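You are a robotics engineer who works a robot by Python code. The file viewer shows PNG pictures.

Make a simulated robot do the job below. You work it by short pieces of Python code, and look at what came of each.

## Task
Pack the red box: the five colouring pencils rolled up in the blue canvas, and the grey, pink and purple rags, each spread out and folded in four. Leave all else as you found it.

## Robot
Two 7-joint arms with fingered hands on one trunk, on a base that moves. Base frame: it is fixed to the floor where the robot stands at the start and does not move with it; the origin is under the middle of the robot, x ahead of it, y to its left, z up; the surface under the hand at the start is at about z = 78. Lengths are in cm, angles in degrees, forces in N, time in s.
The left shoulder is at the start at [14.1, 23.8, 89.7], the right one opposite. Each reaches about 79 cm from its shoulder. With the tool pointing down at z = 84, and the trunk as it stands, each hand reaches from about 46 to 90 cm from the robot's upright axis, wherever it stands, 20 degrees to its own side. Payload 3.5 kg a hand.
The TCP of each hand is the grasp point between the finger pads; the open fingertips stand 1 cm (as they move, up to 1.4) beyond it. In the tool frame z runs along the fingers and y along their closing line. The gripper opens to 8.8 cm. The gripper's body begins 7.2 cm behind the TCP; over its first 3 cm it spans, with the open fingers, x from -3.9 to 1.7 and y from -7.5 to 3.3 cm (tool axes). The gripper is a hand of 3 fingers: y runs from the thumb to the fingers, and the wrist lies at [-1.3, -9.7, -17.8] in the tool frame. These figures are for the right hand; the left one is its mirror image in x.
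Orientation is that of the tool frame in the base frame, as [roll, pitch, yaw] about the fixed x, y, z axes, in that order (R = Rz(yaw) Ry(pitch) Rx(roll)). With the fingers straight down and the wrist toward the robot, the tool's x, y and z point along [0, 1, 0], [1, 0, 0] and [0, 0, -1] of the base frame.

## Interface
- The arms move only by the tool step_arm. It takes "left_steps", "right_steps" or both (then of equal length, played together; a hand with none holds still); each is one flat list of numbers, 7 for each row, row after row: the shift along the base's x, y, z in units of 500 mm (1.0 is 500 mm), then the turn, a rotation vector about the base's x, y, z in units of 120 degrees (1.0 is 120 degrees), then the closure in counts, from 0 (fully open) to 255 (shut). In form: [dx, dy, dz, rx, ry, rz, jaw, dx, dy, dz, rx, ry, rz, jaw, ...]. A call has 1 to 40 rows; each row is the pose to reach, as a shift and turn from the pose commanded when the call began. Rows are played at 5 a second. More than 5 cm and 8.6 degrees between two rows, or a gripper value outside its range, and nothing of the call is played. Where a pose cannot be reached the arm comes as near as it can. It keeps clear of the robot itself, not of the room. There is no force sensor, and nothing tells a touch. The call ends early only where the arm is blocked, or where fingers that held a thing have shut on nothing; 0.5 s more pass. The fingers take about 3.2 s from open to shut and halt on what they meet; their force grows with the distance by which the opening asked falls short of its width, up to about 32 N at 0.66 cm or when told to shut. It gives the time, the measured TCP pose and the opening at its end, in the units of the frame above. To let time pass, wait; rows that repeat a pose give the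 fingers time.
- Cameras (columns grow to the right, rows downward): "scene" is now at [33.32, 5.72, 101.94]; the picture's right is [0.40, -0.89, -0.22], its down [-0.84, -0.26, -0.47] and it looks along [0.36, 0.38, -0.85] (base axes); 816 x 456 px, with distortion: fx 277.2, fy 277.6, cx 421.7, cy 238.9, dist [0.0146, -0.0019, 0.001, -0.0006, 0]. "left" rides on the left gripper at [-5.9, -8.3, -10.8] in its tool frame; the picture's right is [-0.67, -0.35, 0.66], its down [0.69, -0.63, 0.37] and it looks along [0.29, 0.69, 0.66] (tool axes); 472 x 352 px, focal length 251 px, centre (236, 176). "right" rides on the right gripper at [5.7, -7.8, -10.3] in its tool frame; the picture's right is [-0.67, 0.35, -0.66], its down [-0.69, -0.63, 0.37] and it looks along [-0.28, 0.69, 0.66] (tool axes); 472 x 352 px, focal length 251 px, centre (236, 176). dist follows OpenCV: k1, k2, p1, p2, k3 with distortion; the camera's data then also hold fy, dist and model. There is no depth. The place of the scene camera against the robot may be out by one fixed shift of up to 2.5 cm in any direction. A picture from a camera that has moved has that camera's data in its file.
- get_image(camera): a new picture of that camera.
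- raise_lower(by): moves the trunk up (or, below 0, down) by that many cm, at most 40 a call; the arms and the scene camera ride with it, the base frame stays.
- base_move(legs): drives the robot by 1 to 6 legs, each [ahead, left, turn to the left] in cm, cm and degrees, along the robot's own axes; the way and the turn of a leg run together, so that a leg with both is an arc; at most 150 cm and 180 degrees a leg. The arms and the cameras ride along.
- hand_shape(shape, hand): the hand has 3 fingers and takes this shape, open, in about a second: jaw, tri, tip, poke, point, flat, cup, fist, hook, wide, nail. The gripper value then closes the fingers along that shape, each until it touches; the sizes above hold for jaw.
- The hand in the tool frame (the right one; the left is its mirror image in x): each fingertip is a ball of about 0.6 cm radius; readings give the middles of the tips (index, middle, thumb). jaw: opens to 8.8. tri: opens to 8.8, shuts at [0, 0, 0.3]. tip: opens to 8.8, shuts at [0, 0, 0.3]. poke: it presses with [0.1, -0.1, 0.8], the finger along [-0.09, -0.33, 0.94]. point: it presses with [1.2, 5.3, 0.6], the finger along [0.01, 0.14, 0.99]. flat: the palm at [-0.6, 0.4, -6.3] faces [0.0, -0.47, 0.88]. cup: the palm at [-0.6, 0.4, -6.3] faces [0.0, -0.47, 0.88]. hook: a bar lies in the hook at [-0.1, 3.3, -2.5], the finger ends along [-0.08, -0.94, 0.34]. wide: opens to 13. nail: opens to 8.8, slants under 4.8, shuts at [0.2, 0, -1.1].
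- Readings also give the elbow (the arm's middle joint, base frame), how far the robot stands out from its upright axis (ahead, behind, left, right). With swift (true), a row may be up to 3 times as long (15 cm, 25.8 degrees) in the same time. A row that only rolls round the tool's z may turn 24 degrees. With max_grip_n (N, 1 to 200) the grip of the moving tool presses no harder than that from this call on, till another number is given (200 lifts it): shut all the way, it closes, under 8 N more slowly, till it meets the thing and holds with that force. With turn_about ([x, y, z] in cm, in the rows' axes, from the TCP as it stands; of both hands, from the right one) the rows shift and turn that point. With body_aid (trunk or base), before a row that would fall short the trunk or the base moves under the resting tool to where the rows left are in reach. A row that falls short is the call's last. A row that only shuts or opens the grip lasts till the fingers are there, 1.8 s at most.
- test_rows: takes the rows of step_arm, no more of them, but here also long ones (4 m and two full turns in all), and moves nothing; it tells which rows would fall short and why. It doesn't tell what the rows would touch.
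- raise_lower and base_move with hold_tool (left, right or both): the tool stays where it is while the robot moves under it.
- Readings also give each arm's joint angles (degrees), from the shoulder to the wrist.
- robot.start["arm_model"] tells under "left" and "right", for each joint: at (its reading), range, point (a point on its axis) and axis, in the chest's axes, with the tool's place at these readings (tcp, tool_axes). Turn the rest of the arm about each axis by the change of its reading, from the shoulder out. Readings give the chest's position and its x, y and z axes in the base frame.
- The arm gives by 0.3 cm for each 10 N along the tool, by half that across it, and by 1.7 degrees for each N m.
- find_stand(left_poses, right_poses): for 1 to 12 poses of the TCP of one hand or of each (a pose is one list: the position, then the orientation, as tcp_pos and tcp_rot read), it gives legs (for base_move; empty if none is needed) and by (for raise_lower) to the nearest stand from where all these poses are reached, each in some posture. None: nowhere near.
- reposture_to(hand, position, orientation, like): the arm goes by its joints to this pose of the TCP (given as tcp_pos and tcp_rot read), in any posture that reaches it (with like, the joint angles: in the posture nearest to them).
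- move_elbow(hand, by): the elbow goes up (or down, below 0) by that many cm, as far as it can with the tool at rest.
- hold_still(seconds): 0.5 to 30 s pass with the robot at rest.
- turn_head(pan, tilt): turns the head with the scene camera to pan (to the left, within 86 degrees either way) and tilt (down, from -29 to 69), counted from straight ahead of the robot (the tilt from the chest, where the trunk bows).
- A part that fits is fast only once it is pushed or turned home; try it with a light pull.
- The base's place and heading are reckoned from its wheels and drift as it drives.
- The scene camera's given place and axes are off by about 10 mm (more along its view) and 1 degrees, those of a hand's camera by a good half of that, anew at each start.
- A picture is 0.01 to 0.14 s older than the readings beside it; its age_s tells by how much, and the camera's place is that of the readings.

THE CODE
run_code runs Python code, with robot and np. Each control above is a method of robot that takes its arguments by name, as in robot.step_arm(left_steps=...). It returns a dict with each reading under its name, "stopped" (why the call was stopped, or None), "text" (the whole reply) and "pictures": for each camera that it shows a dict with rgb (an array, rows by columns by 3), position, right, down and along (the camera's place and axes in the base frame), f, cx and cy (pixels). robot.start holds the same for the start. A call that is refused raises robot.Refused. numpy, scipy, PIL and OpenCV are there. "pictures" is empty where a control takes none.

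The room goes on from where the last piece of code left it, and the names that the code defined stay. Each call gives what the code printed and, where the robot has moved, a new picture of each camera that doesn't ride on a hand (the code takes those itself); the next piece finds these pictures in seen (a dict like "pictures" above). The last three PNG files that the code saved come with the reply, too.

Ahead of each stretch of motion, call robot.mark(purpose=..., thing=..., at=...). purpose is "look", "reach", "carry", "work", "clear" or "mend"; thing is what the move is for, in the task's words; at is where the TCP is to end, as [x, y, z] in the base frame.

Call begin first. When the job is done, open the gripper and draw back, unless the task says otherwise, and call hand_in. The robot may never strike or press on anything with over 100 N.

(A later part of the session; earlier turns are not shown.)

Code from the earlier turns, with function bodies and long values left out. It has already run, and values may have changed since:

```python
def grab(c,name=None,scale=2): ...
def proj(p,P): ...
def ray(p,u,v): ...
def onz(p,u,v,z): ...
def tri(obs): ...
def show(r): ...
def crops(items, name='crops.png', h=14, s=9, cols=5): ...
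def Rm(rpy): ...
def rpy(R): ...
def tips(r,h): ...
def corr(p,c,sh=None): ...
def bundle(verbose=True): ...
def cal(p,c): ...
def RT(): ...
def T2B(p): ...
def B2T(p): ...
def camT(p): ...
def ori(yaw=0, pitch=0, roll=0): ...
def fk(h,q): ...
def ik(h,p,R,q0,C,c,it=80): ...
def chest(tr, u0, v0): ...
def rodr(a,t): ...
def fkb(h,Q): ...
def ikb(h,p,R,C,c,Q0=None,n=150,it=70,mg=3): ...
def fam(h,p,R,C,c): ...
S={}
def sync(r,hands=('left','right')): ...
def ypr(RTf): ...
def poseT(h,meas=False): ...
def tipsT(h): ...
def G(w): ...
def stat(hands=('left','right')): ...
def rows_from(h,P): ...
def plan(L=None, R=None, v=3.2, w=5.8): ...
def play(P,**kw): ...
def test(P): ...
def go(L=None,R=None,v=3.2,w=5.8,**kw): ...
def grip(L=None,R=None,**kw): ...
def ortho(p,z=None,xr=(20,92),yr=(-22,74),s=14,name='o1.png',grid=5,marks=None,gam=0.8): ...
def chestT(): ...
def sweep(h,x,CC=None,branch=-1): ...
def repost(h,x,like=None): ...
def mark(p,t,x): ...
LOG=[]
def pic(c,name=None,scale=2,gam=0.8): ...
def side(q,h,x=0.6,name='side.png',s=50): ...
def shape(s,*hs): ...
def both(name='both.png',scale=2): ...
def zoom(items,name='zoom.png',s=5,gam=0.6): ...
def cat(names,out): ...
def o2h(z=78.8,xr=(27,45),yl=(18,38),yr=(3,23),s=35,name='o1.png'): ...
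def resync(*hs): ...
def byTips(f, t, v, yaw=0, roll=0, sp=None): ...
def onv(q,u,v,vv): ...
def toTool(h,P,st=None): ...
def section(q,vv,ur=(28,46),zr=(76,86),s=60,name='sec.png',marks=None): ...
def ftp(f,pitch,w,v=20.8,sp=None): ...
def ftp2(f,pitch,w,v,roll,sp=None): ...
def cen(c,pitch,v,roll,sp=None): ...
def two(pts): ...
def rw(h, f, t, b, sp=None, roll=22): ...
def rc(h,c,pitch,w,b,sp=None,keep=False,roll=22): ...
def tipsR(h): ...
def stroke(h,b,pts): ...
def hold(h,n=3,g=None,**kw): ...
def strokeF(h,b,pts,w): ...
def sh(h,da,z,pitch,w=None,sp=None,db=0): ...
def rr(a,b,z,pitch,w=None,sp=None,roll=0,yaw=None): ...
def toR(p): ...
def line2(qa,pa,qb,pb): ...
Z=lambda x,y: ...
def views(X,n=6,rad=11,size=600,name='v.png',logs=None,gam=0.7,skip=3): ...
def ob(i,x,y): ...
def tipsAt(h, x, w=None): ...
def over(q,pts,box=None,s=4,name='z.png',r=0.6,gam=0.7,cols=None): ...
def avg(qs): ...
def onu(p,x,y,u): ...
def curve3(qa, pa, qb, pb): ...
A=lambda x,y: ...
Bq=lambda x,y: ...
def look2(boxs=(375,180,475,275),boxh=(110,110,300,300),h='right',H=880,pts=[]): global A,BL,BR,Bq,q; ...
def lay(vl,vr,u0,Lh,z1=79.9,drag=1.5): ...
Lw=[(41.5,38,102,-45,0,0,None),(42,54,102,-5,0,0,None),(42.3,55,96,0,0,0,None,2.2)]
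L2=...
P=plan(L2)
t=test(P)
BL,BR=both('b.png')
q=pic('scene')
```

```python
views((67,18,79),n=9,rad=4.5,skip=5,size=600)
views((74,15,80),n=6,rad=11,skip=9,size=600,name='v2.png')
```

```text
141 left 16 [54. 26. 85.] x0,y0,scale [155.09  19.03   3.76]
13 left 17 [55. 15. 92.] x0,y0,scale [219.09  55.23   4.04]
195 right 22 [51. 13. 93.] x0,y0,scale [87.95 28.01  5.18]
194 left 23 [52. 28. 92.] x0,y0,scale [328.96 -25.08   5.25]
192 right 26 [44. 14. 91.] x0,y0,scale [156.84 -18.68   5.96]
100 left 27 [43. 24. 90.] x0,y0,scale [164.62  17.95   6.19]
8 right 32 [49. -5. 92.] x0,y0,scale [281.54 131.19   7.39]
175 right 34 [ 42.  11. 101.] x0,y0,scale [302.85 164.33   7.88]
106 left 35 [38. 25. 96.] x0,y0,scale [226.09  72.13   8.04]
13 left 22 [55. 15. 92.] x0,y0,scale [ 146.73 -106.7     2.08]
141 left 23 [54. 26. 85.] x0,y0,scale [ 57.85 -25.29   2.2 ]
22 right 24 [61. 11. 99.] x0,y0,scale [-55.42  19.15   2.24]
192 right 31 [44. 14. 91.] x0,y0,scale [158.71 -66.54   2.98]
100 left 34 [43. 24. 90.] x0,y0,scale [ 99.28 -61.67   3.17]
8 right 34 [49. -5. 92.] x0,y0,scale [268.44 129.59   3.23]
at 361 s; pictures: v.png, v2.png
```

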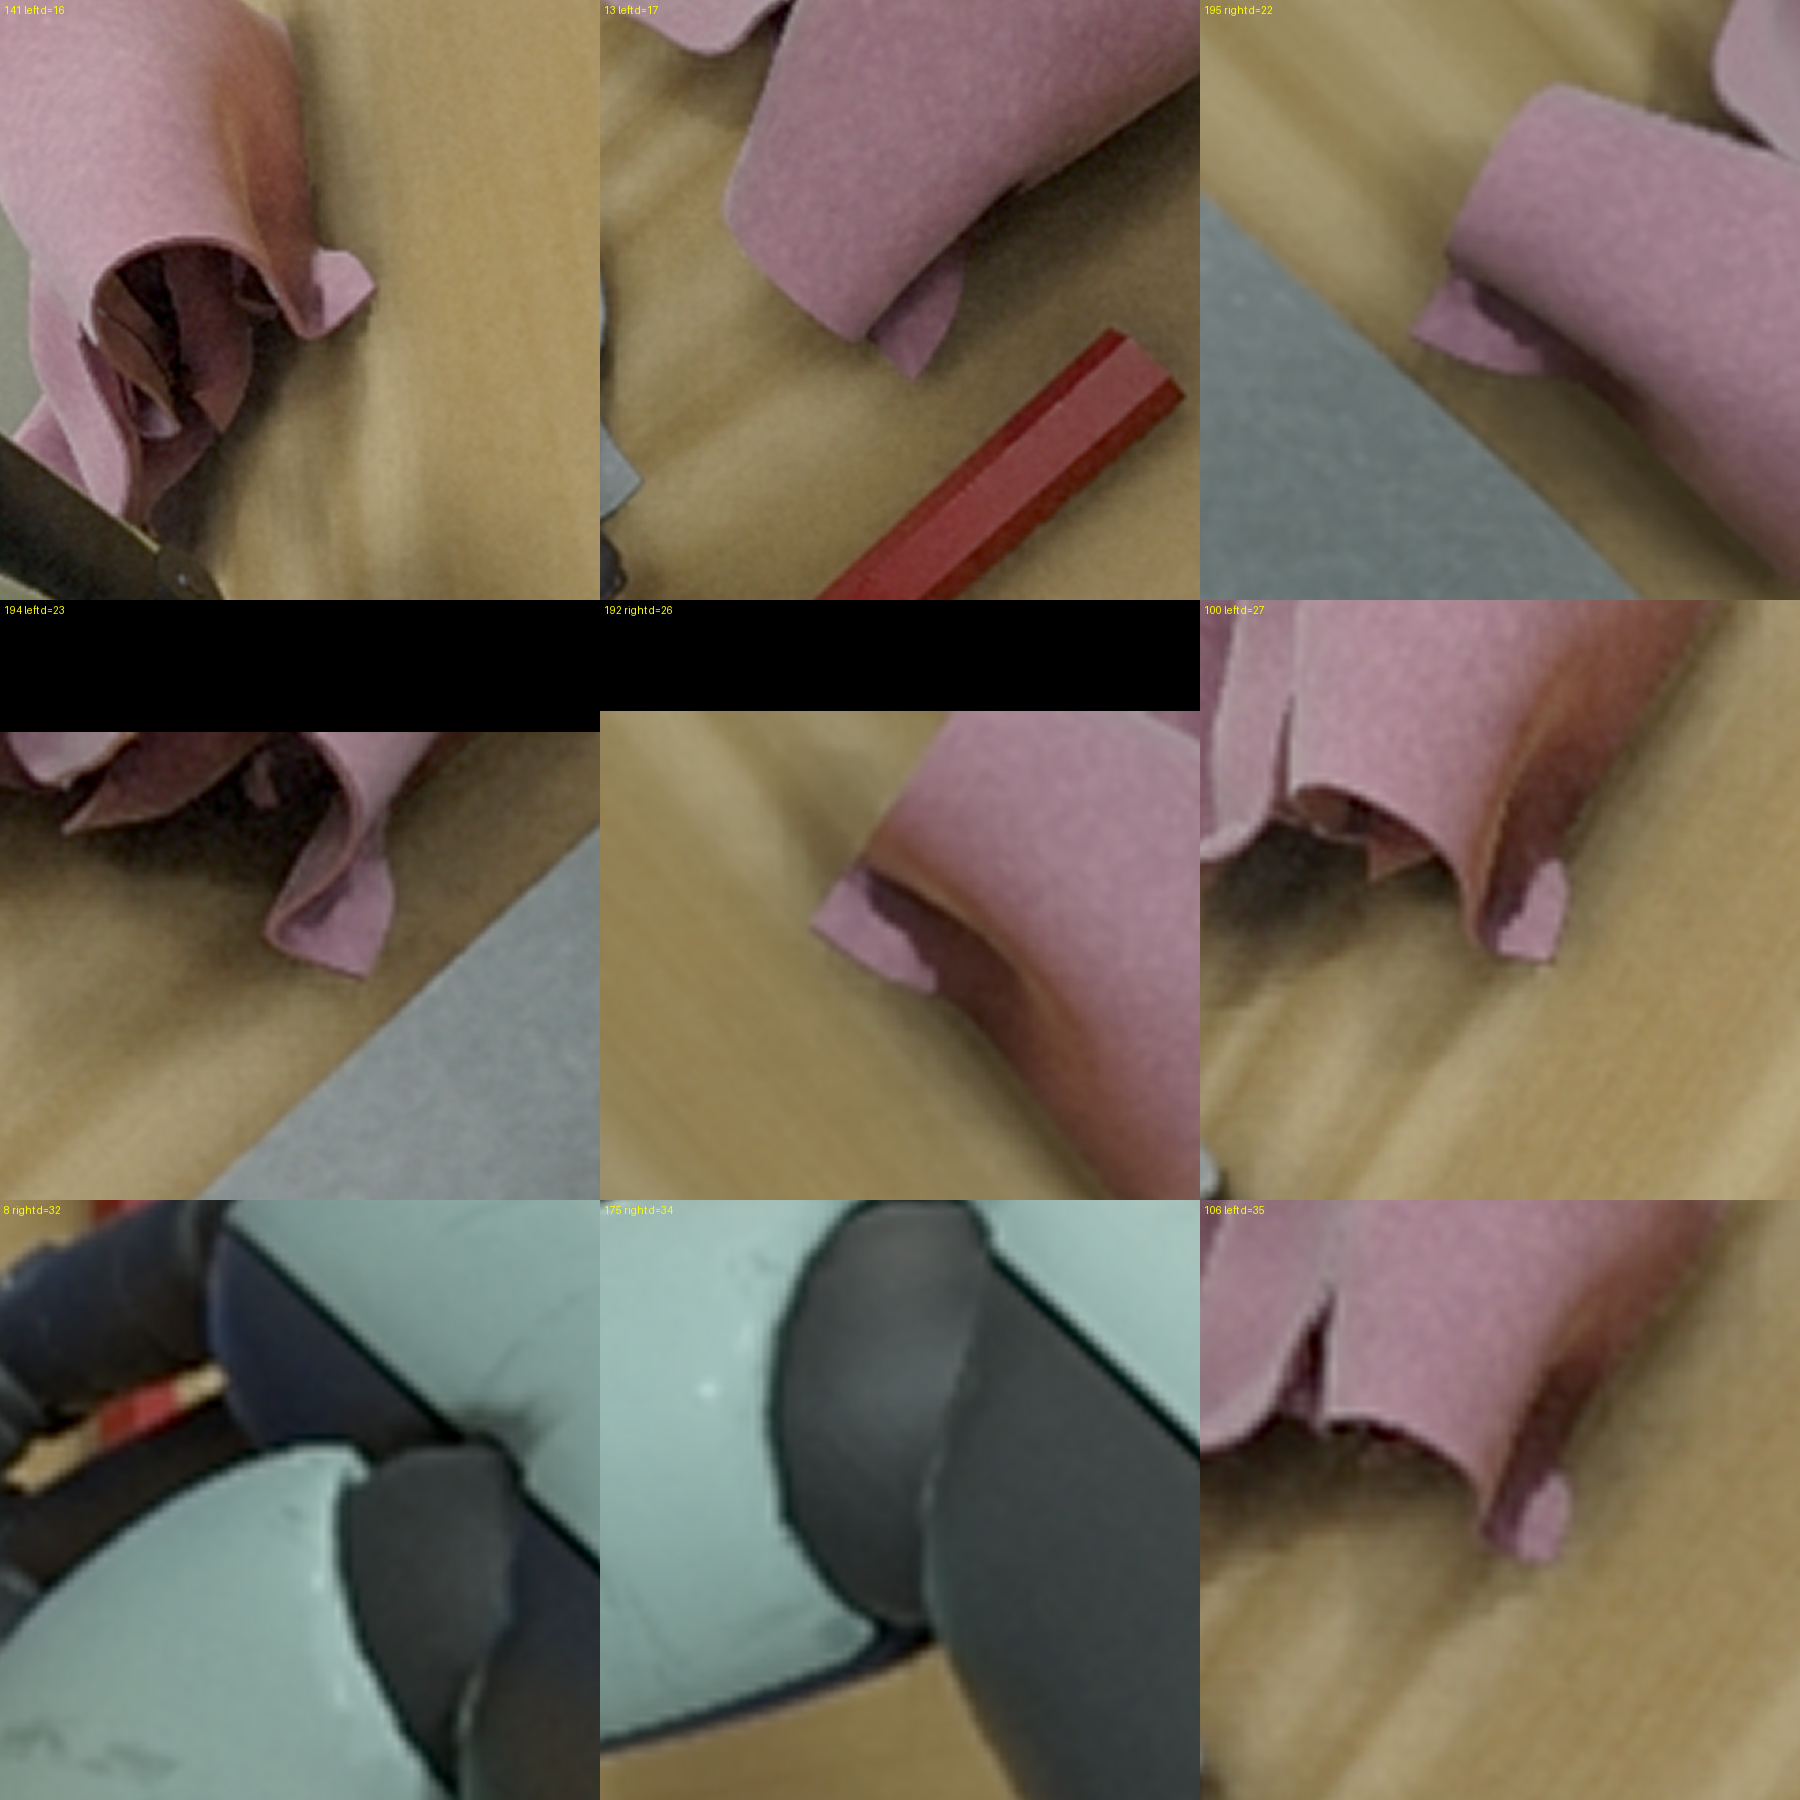

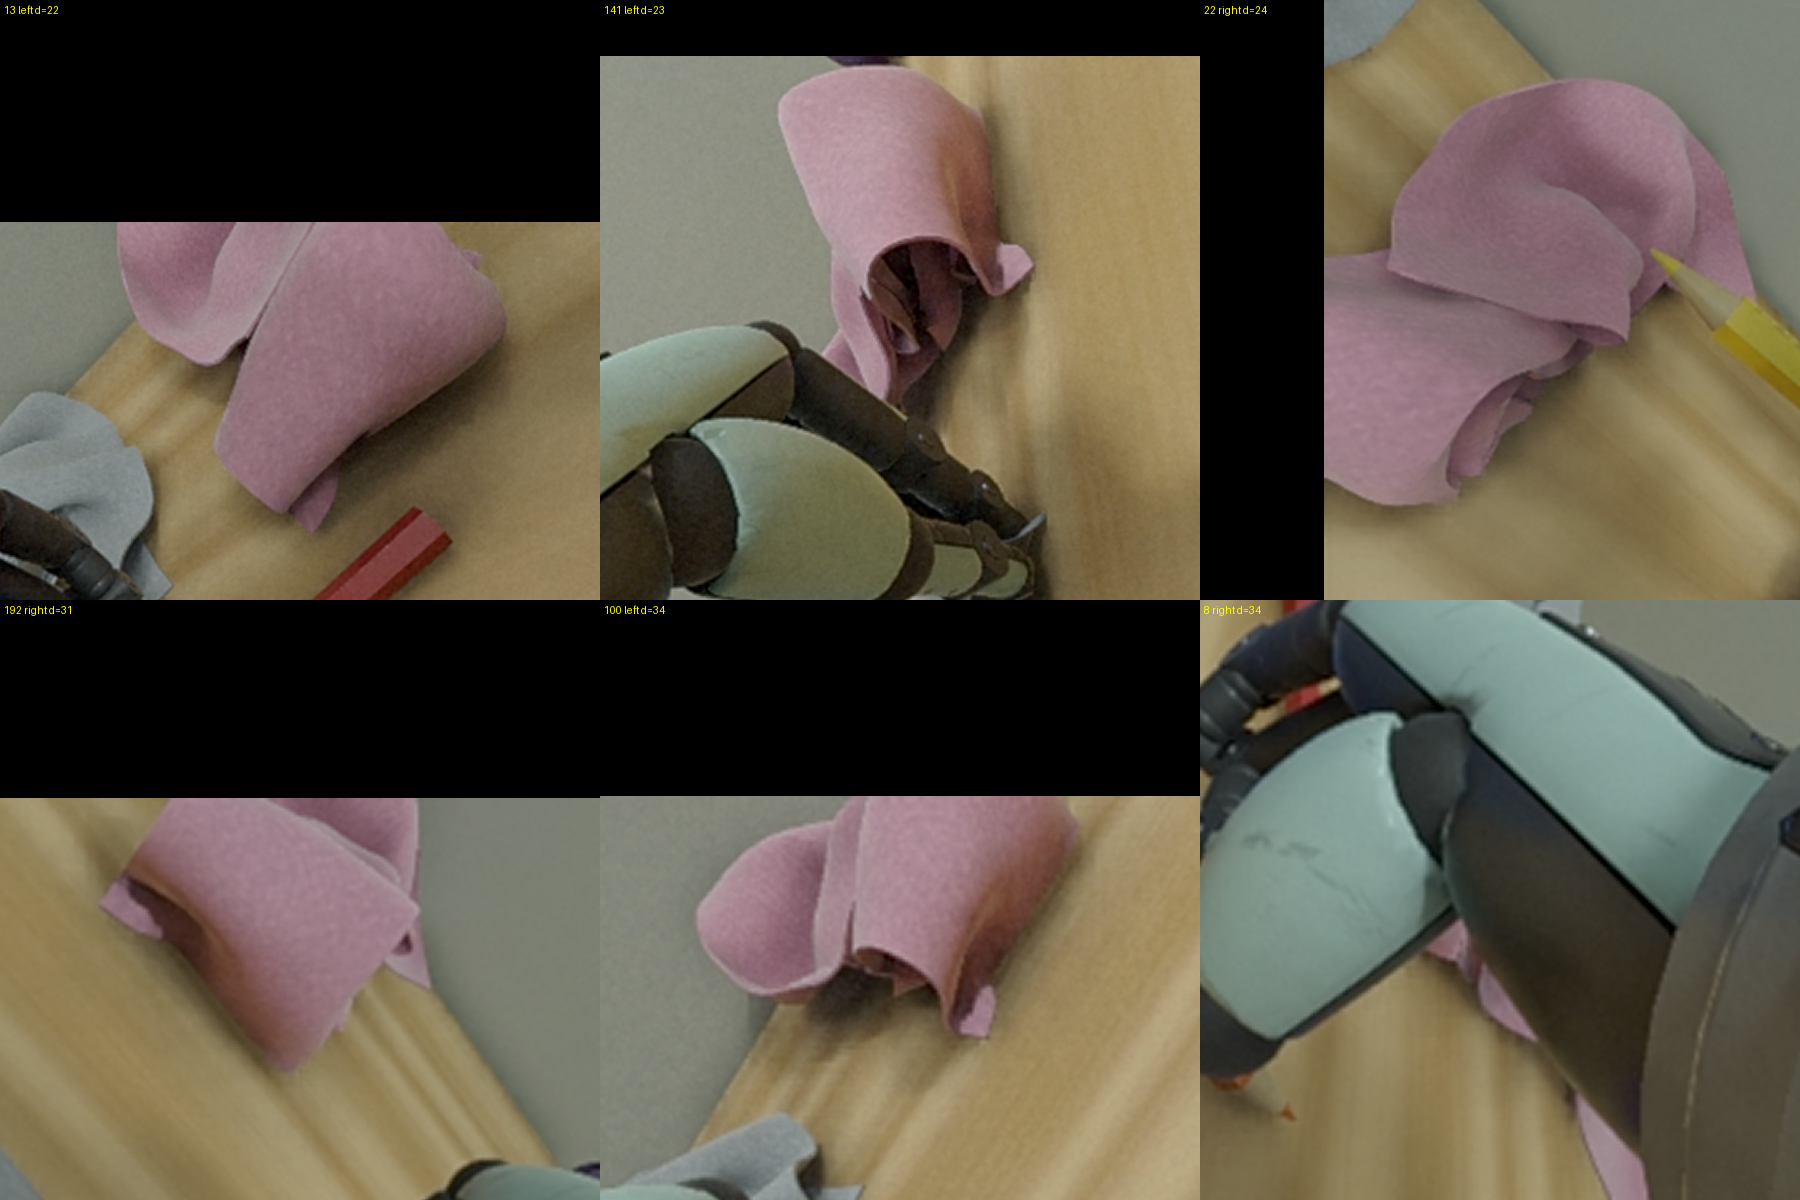

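```python
V={141:(155.09,19.03,3.76,0,0),13:(219.09,55.23,4.04,600,0),195:(87.95,28.01,5.18,1200,0),194:(328.96,-25.08,5.25,0,600),192:(156.84,-18.68,5.96,600,600),100:(164.62,17.95,6.19,1200,600)}
print('tip',tri([ob(141,376,289),ob(195,1410,333),ob(194,368,978),ob(192,811,925)]))
e141=[ob(141,*p)[1:] for p in [(376,289),(345,320),(312,339),(285,310),(262,270),(235,245),(190,238),(140,250),(100,280),(90,320)]]
e194=[ob(194,*p)[1:] for p in [(368,978),(320,965),(268,938),(300,900),(345,855),(355,810),(335,765),(305,735)]]
e195=[ob(195,*p)[1:] for p in [(1410,333),(1452,278),(1448,250),(1480,180),(1520,115),(1555,84)]]
e13=[ob(13,*p)[1:] for p in [(917,380),(868,338),(850,342),(790,305),(745,255),(725,210),(750,130),(795,0)]]
for r_ in zip(curve3(LOG[141],e141,LOG[194],e194),curve3(LOG[141],e141,LOG[195],e195),curve3(LOG[141],e141,LOG[13],e13)): print(r_)
print('foot other edge',tri([ob(141,355,255),ob(194,395,905),ob(195,1480,360)]))
```

```text
tip (array([65.71, 18.44, 78.34]), [0.10646548394640275, 0.055150755590356454, 0.12973586534725765, 0.04095133198586942])
([array([66.5, 18. , 77.8]), array([71.6, 14.4, 75. ]), array([81.9,  7.2, 69.4])], [], [])
([array([67.4, 18. , 78. ]), array([69. , 17. , 77.3])], [array([66.5, 18.6, 78.5])], [array([66.4, 18.7, 78.5])])
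([], [array([66.8, 18.8, 78.9])], [array([66.8, 18.8, 79. ])])
([array([65.3, 19.4, 80. ]), array([66.3, 18.7, 79.6])], [array([66.3, 18.7, 79.6])], [array([66.2, 18.7, 79.6])])
([array([63.3, 20.1, 81. ]), array([65.8, 18.4, 80.1])], [array([65.6, 18.5, 80.1])], [array([65.7, 18.4, 80.1])])
([array([65.4, 18.3, 80.6]), array([67. , 17.1, 80. ])], [array([65.3, 18.4, 80.7])], [array([65.3, 18.4, 80.6])])
([array([61.7, 21. , 82.3]), array([64. , 19.3, 81.7]), array([65.9, 17.9, 81.1])], [array([65.2, 18.4, 81.3])], [array([65.1, 18.5, 81.3])])
([array([61.5, 21.3, 82.9]), array([62.9, 20.3, 82.5])], [array([65.4, 18.5, 82. ])], [array([65.3, 18.6, 82. ])])
([array([61.8, 21.5, 83.2]), array([62.2, 21.2, 83.1])], [array([66. , 18.7, 82.4])], [array([65.9, 18.8, 82.5])])
([], [array([66.8, 18.8, 82.5])], [array([66.8, 18.9, 82.5])])
foot other edge (array([66.25, 17.51, 78.41]), [0.14717303761910805, 0.14619097754180832, 0.08866421267453836])
at 361 s; pictures: none, as the robot has not moved
```

```python
xg=(66.3,17.6,79.9,8,15,-48,2.5);sweep('left',xg[:6]);print(np.round(tipsAt('left',xg),2))
zt=ori(*xg[3:6])[:,2];pre=tuple(np.array(xg[:3])-4.5*zt)+xg[3:]+(2.2,);print(np.round(pre,1))
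Lw=[(54,38,91,0,8,-20,2.5),pre]
P=plan(Lw+[xg+(1.2,)]);t=test(P);print(len(P['left']),t)
if t.startswith('every'):
    mark('reach','pink rag',xg);go(Lw);stat(['left']);BL=pic('left');over(BL,list(tipsAt('left',xg)),(120,90,380,320),4)
```

```text
left (66.3, 17.6, 79.9, 8, 15, -48)
   [25. 37. 93.] [ 59.  -2.   2.  41.  49. -27.  14.]
   [29. 44. 97.] [ 69.  17. -60.  42.  28.  -8.  90.]
   [ 31.  43. 101.] [  80.   20.  -92.   42.  -40.  -11. -169.]
   [ 32.  40. 105.] [  92.   15. -128.   41.  -41.  -23. -126.]
[[68.1  17.29 80.54]
 [68.24 18.3  79.52]
 [64.55 17.17 79.25]]
[ 65.1  20.8  82.8   8.   15.  -48.    2.5   2.2]
19 every row is in reach
left fingertips at the last pose, as now bent (base frame): [[63.4, 31.4, 80.7], [63.3, 32.4, 79.6], [59.2, 30.2, 79.1]]
left meas [ 65.13  20.84  82.78   8.1   15.23 -47.88] cmd [ 65.06  20.8   82.81   8.    15.   -48.  ] w 2.38 q [ 62.  25. -49.  61.  35. -20.  81.] elb [27. 49. 95.]
t 364.3 trunk [-19.4, 26.0] stopped None
at 364 s; pictures: scene, z.png
```

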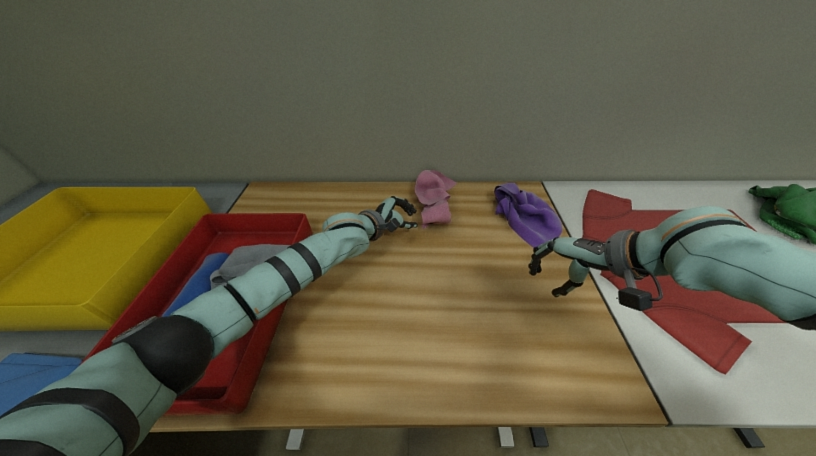

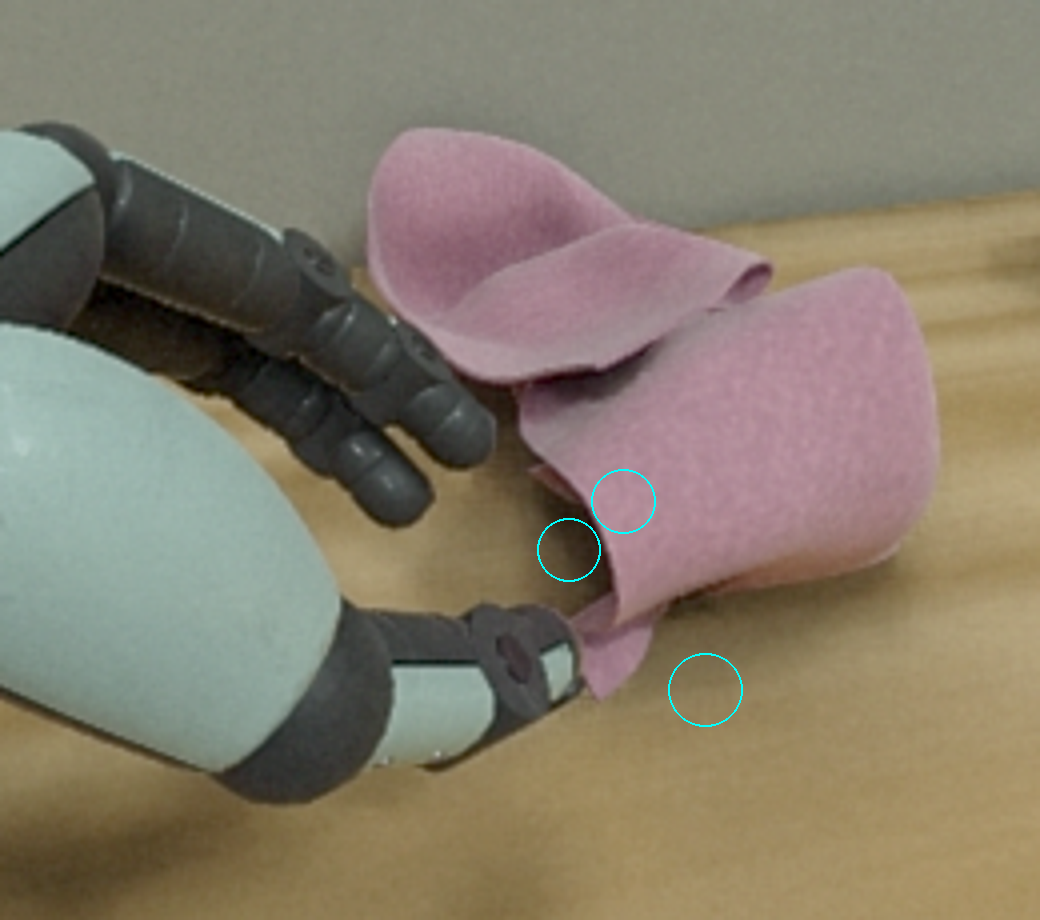

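```python
Lw=[(66.0,19.9,80.3,8,14,-48,2.5,1.4),(66.2,17.7,79.75,8,14,-48,2.5,1.0)]
P=plan(Lw);t=test(P);print(t)
if t.startswith('every'):
    play(P);stat(['left']);print(np.round(tipsT('left'),1));B0=pic('left')
    zoom([(B0,(150,130,380,310))],'z.png',5)
```

```text
every row is in reach
left fingertips at the last pose, as now bent (base frame): [[62.8, 31.2, 80.3], [62.8, 32.4, 79.3], [59.4, 30.5, 79.2]]
left meas [ 66.22  17.78  79.77   8.08  13.97 -47.73] cmd [ 66.2   17.7   79.75   8.    14.   -48.  ] w 2.38 q [ 66.  17. -53.  45.  36. -12.  77.] elb [28. 44. 96.]
t 366.3 trunk [-19.4, 26.0] stopped None
[[68.  17.4 80.4]
 [68.2 18.5 79.3]
 [64.5 17.4 79.2]]
at 366 s; pictures: scene, z.png
```

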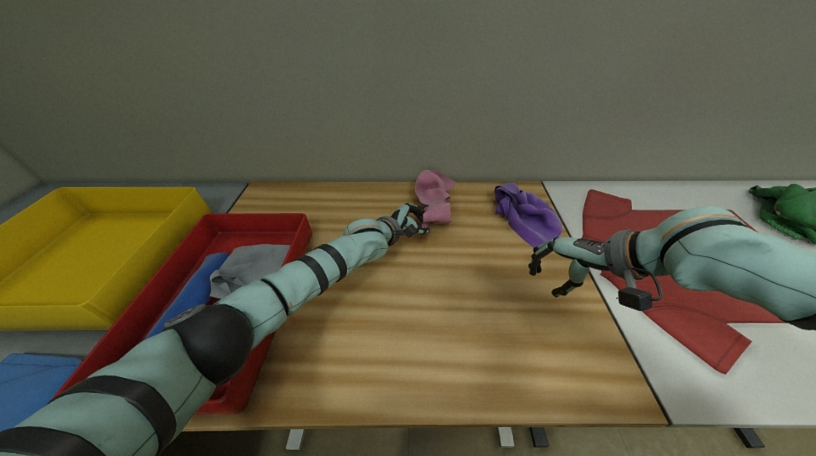

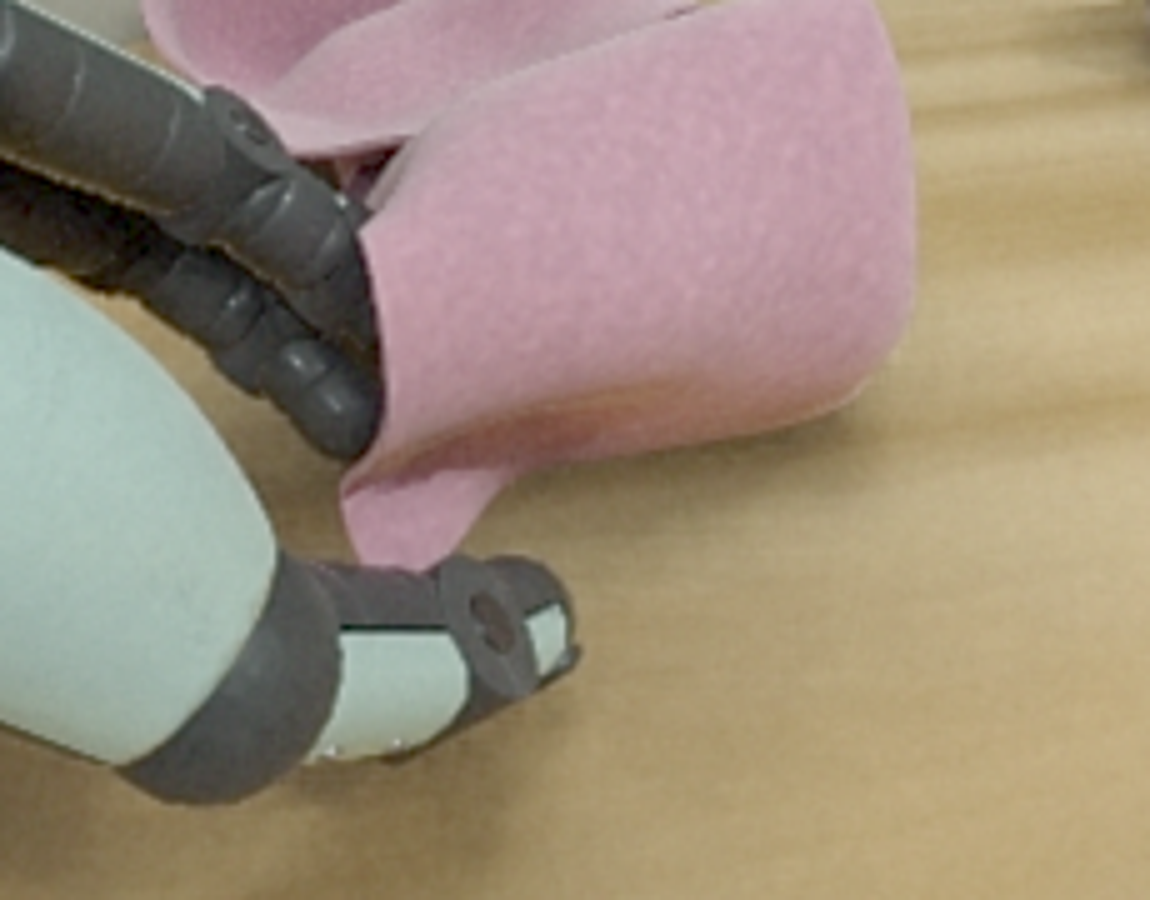

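```python
grip(L=0,max_grip_n=20);print(S['left_fingertips'],S['left_grip_width'])
Lw=[(65.3,18,83,8,15,-42,None,1.6),(61,20,96,4,20,-20,None),(54,22,112,0,26,-5,None),(51,22,121,0,30,0,None)]
P=plan(Lw,v=3.4);t=test(P);print(len(P['left']),t)
if t.startswith('every'):
    mark('work','pink rag',Lw[-1]);go(Lw[:1]);BL=pic('left','b.png')
```

```text
[[-0.61, 0.12, 0.33], [0.97, -0.01, 0.3], [-0.04, -0.38, 0.29]] 0.0
15 every row is in reach
left fingertips at the last pose, as now bent (base frame): [[45.7, 31.7, 120.8], [45.2, 33.3, 120.7], [45.0, 32.2, 120.5]]
at 369 s; pictures: scene, b.png
```

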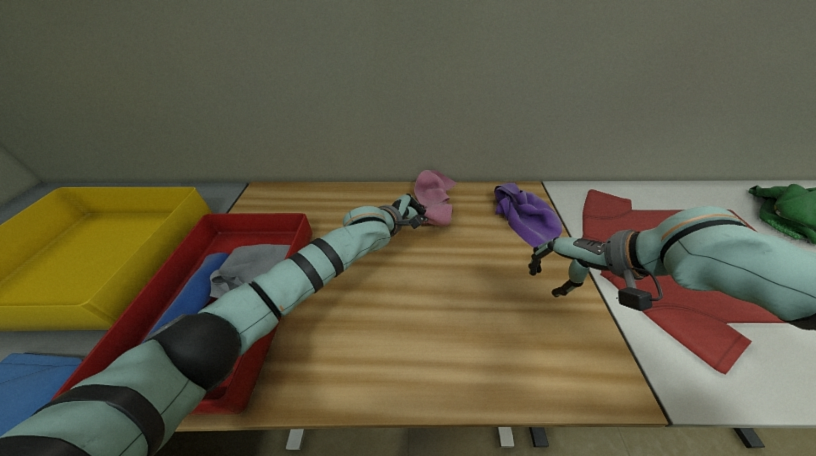

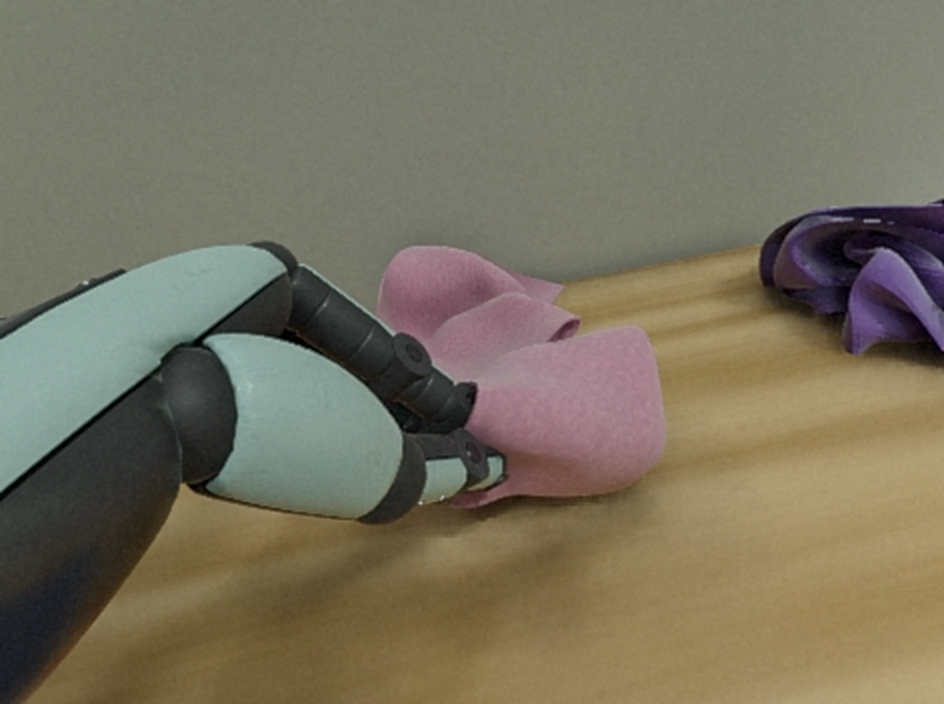

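```python
Rw=[(42,-1,91,15,4,35,4),(42,2,93,-5,2,62,4.5),(42,4,94,-15,0,76,4.5)]
P=plan(Lw[1:],Rw,v=3.4);t=test(P);print(len(P['left']),t)
if t.startswith('every'):
    play(P);stat()
    q=pic('scene','s.png');BL,BR=both('b.png')
```

```text
14 every row is in reach
left fingertips at the last pose, as now bent (base frame): [[45.7, 31.7, 120.8], [45.2, 33.2, 120.7], [45.0, 32.2, 120.5]]
right fingertips at the last pose, as now bent (base frame): [[42.5, 13.0, 94.5], [42.6, 12.6, 93.1], [37.8, 13.1, 94.0]]
left meas [ 50.97  22.04 120.92  -0.36  30.2    0.12] cmd [ 51.  22. 121.  -0.  30.   0.] w 0.0 q [  94.   27.  -31.  103.   76. -140.  107.] elb [ 33.  45. 113.]
right meas [ 41.98   3.97  94.05 -15.22  -0.19  75.9 ] cmd [ 42.   4.  94. -15.  -0.  76.] w 4.33 q [ 11.  49. -11. 129.  53. -34.  96.] elb [  5. -27.  91.]
t 373.2 trunk [-19.4, 26.0] stopped None
at 374 s; pictures: scene, s.png, b.png
```

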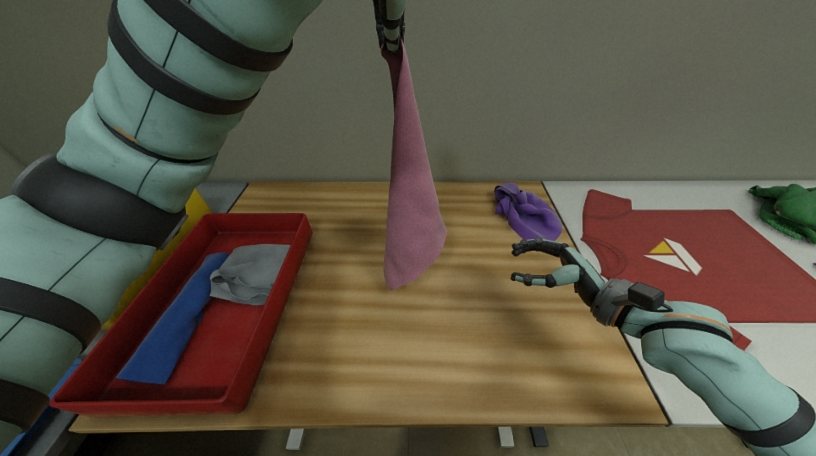

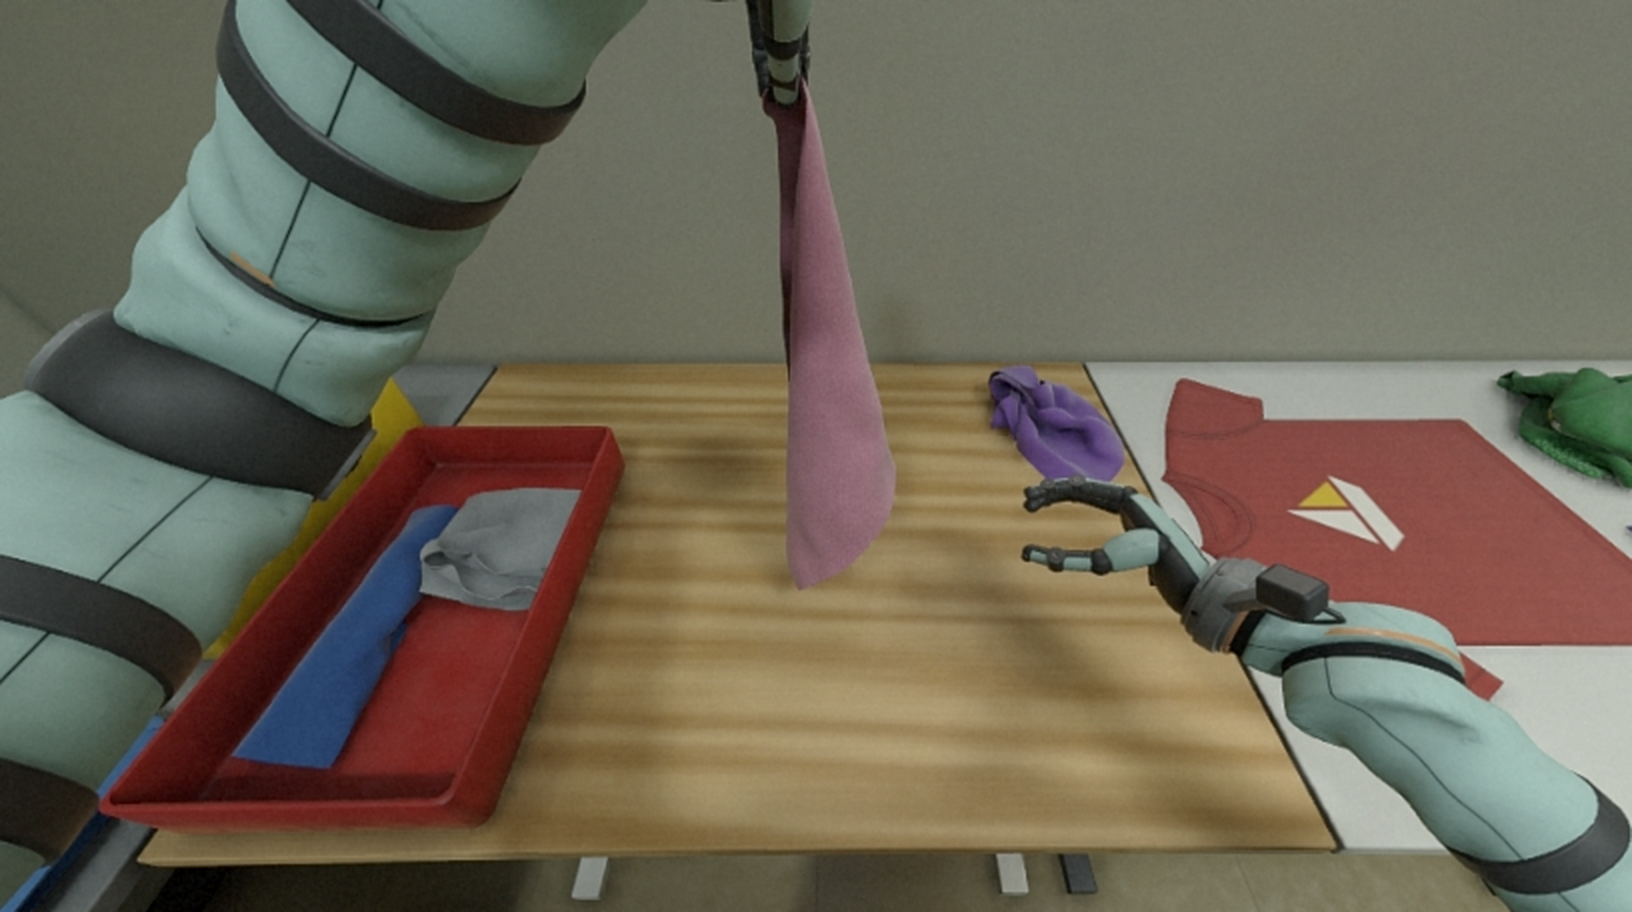

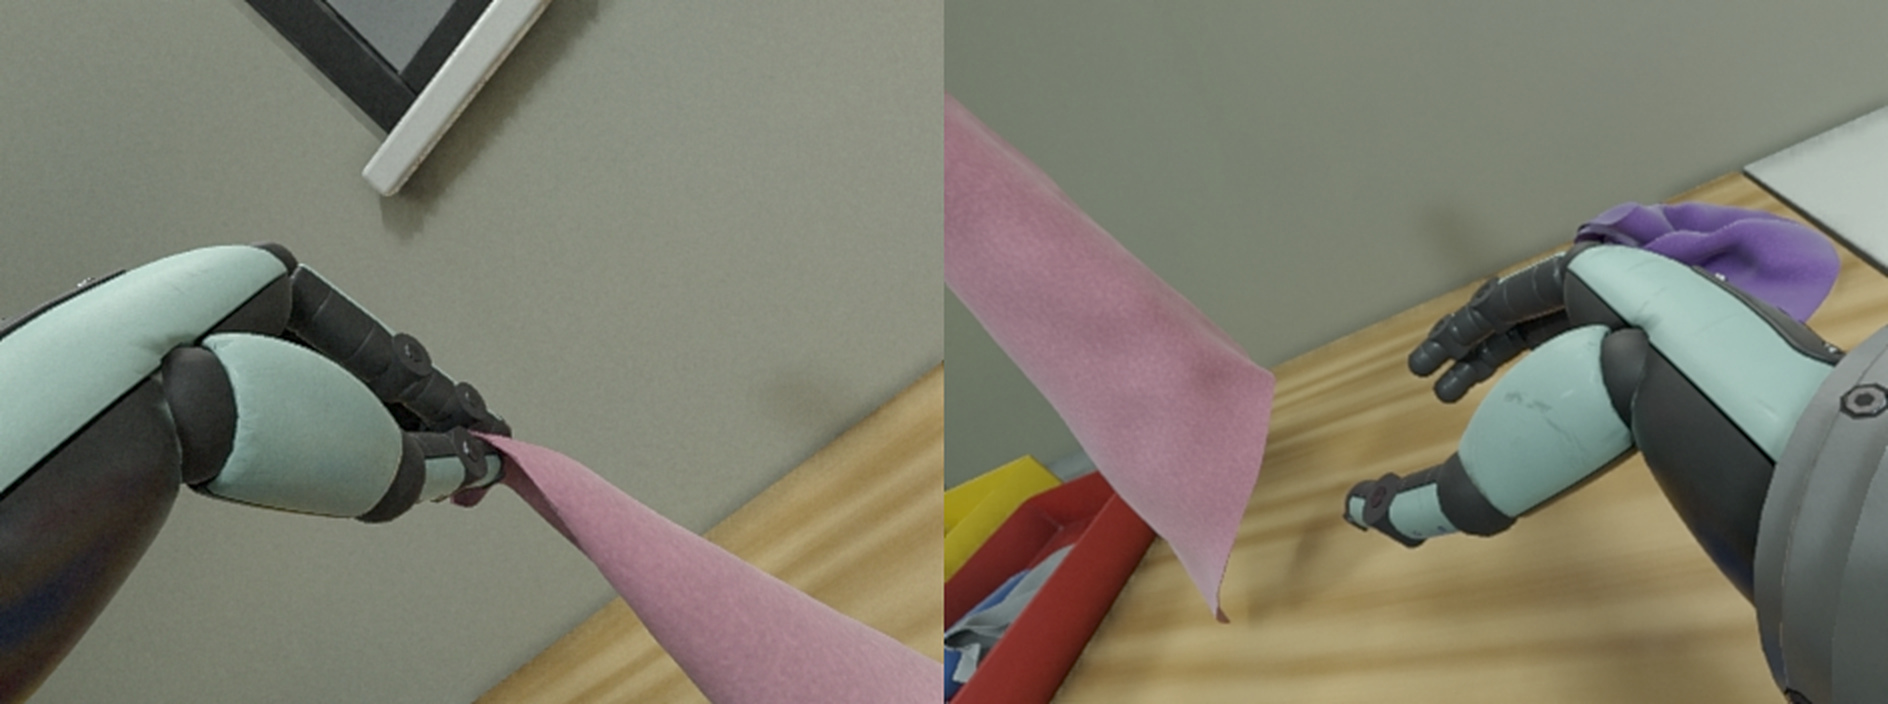

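```python
q=pic('scene');BR=pic('right');zoom([(q,(360,20,470,310))],'z0.png',4)
Lw=[(51,22,121,-40,22,0,None),(51,22,121,-85,12,0,None)]
P=plan(Lw);t=test(P);print(len(P['left']),t)
if t.startswith('every'):
    play(P);stat(['left'])
    q=pic('scene');BL,BR=both('b.png');zoom([(q,(340,20,480,310))],'z.png',4)
```

```text
15 every row is in reach
left fingertips at the last pose, as now bent (base frame): [[44.7, 31.9, 120.7], [46.2, 32.5, 120.7], [45.2, 32.5, 120.7]]
left meas [ 50.91  22.04 120.98 -84.96  11.9   -0.2 ] cmd [ 51.  22. 121. -85.  12.   0.] w 0.0 q [ 100.   27.  -13.   58.  130. -126.   13.] elb [ 33.  45. 116.]
t 380.6 trunk [-19.4, 26.0] stopped None
at 381 s; pictures: scene, z0.png, b.png, z.png
```

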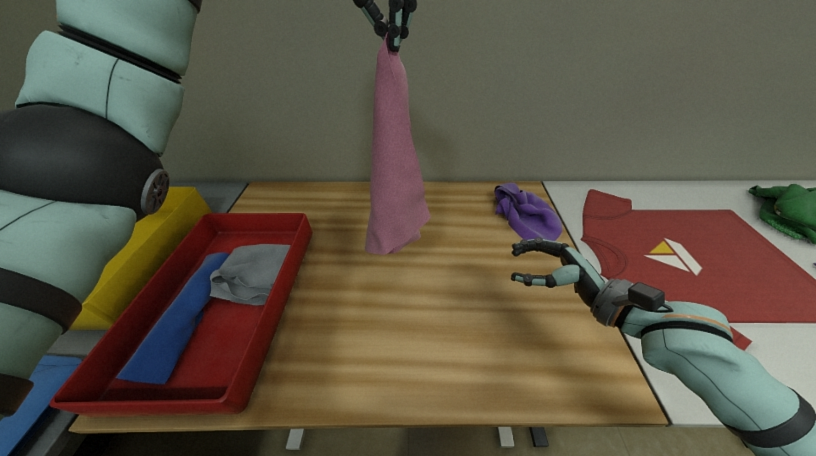

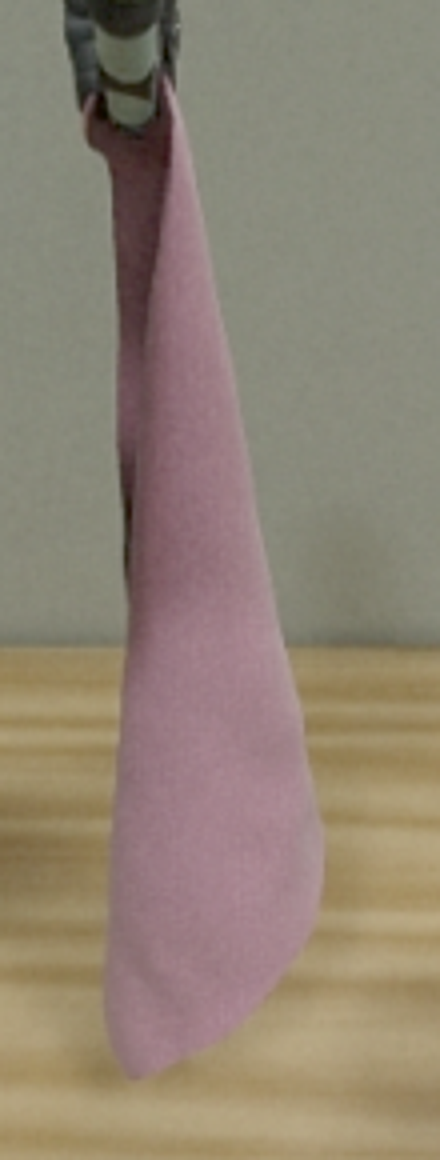

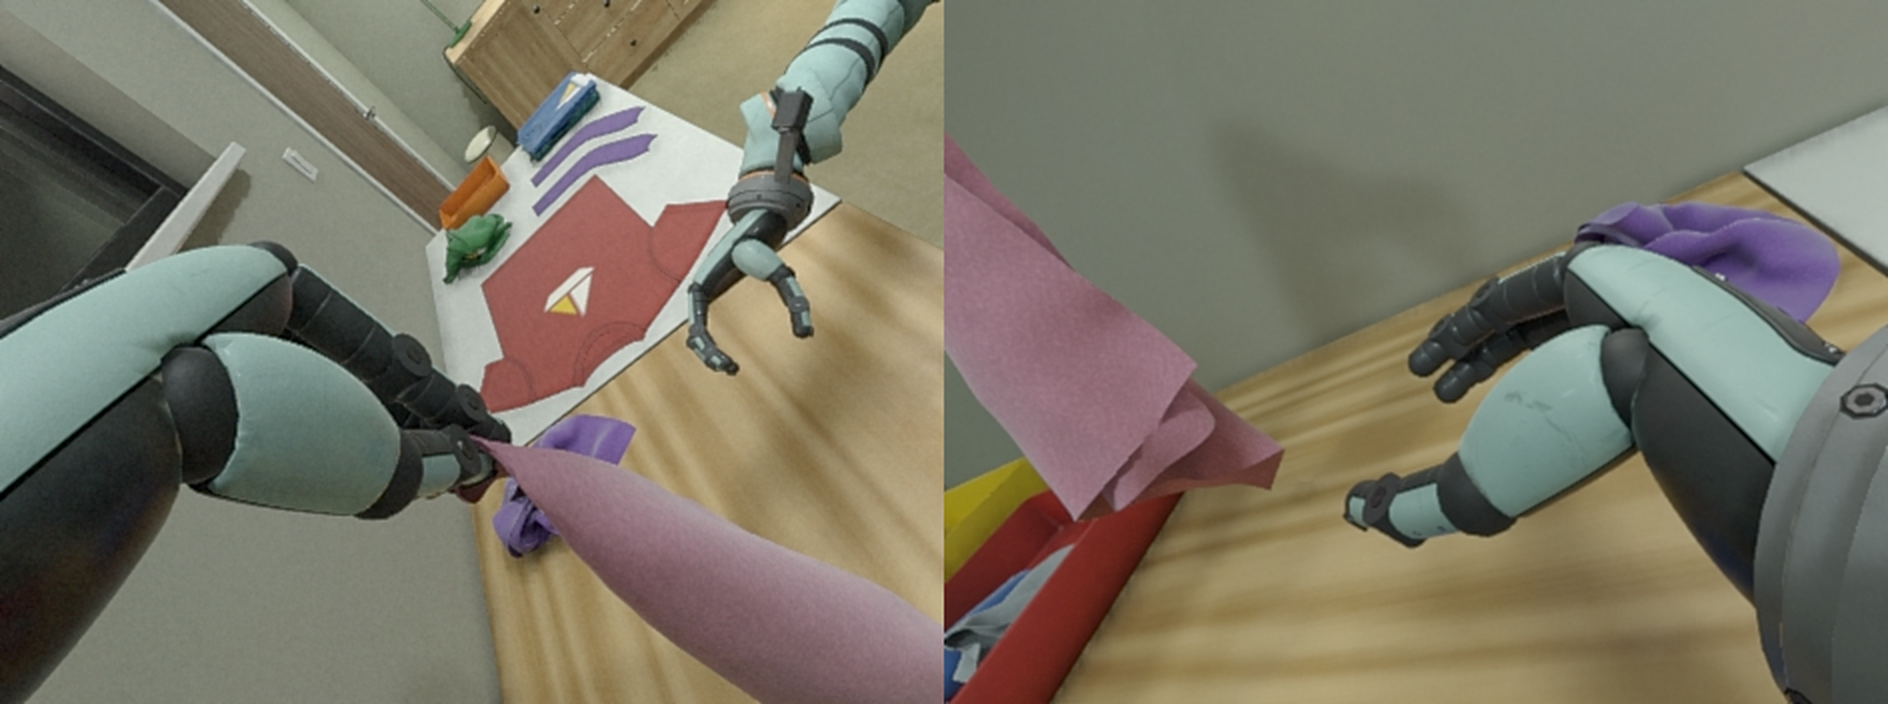

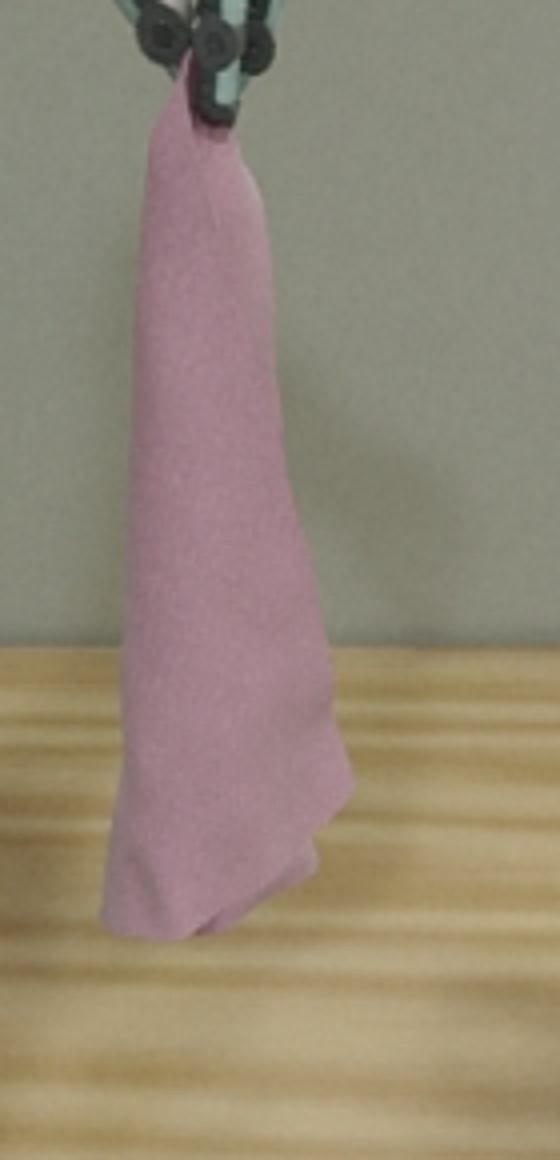

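```python
look2((360,180,450,270),(30,110,200,280))
```

```text
(1760, 880)
at 382 s; pictures: z.png
```

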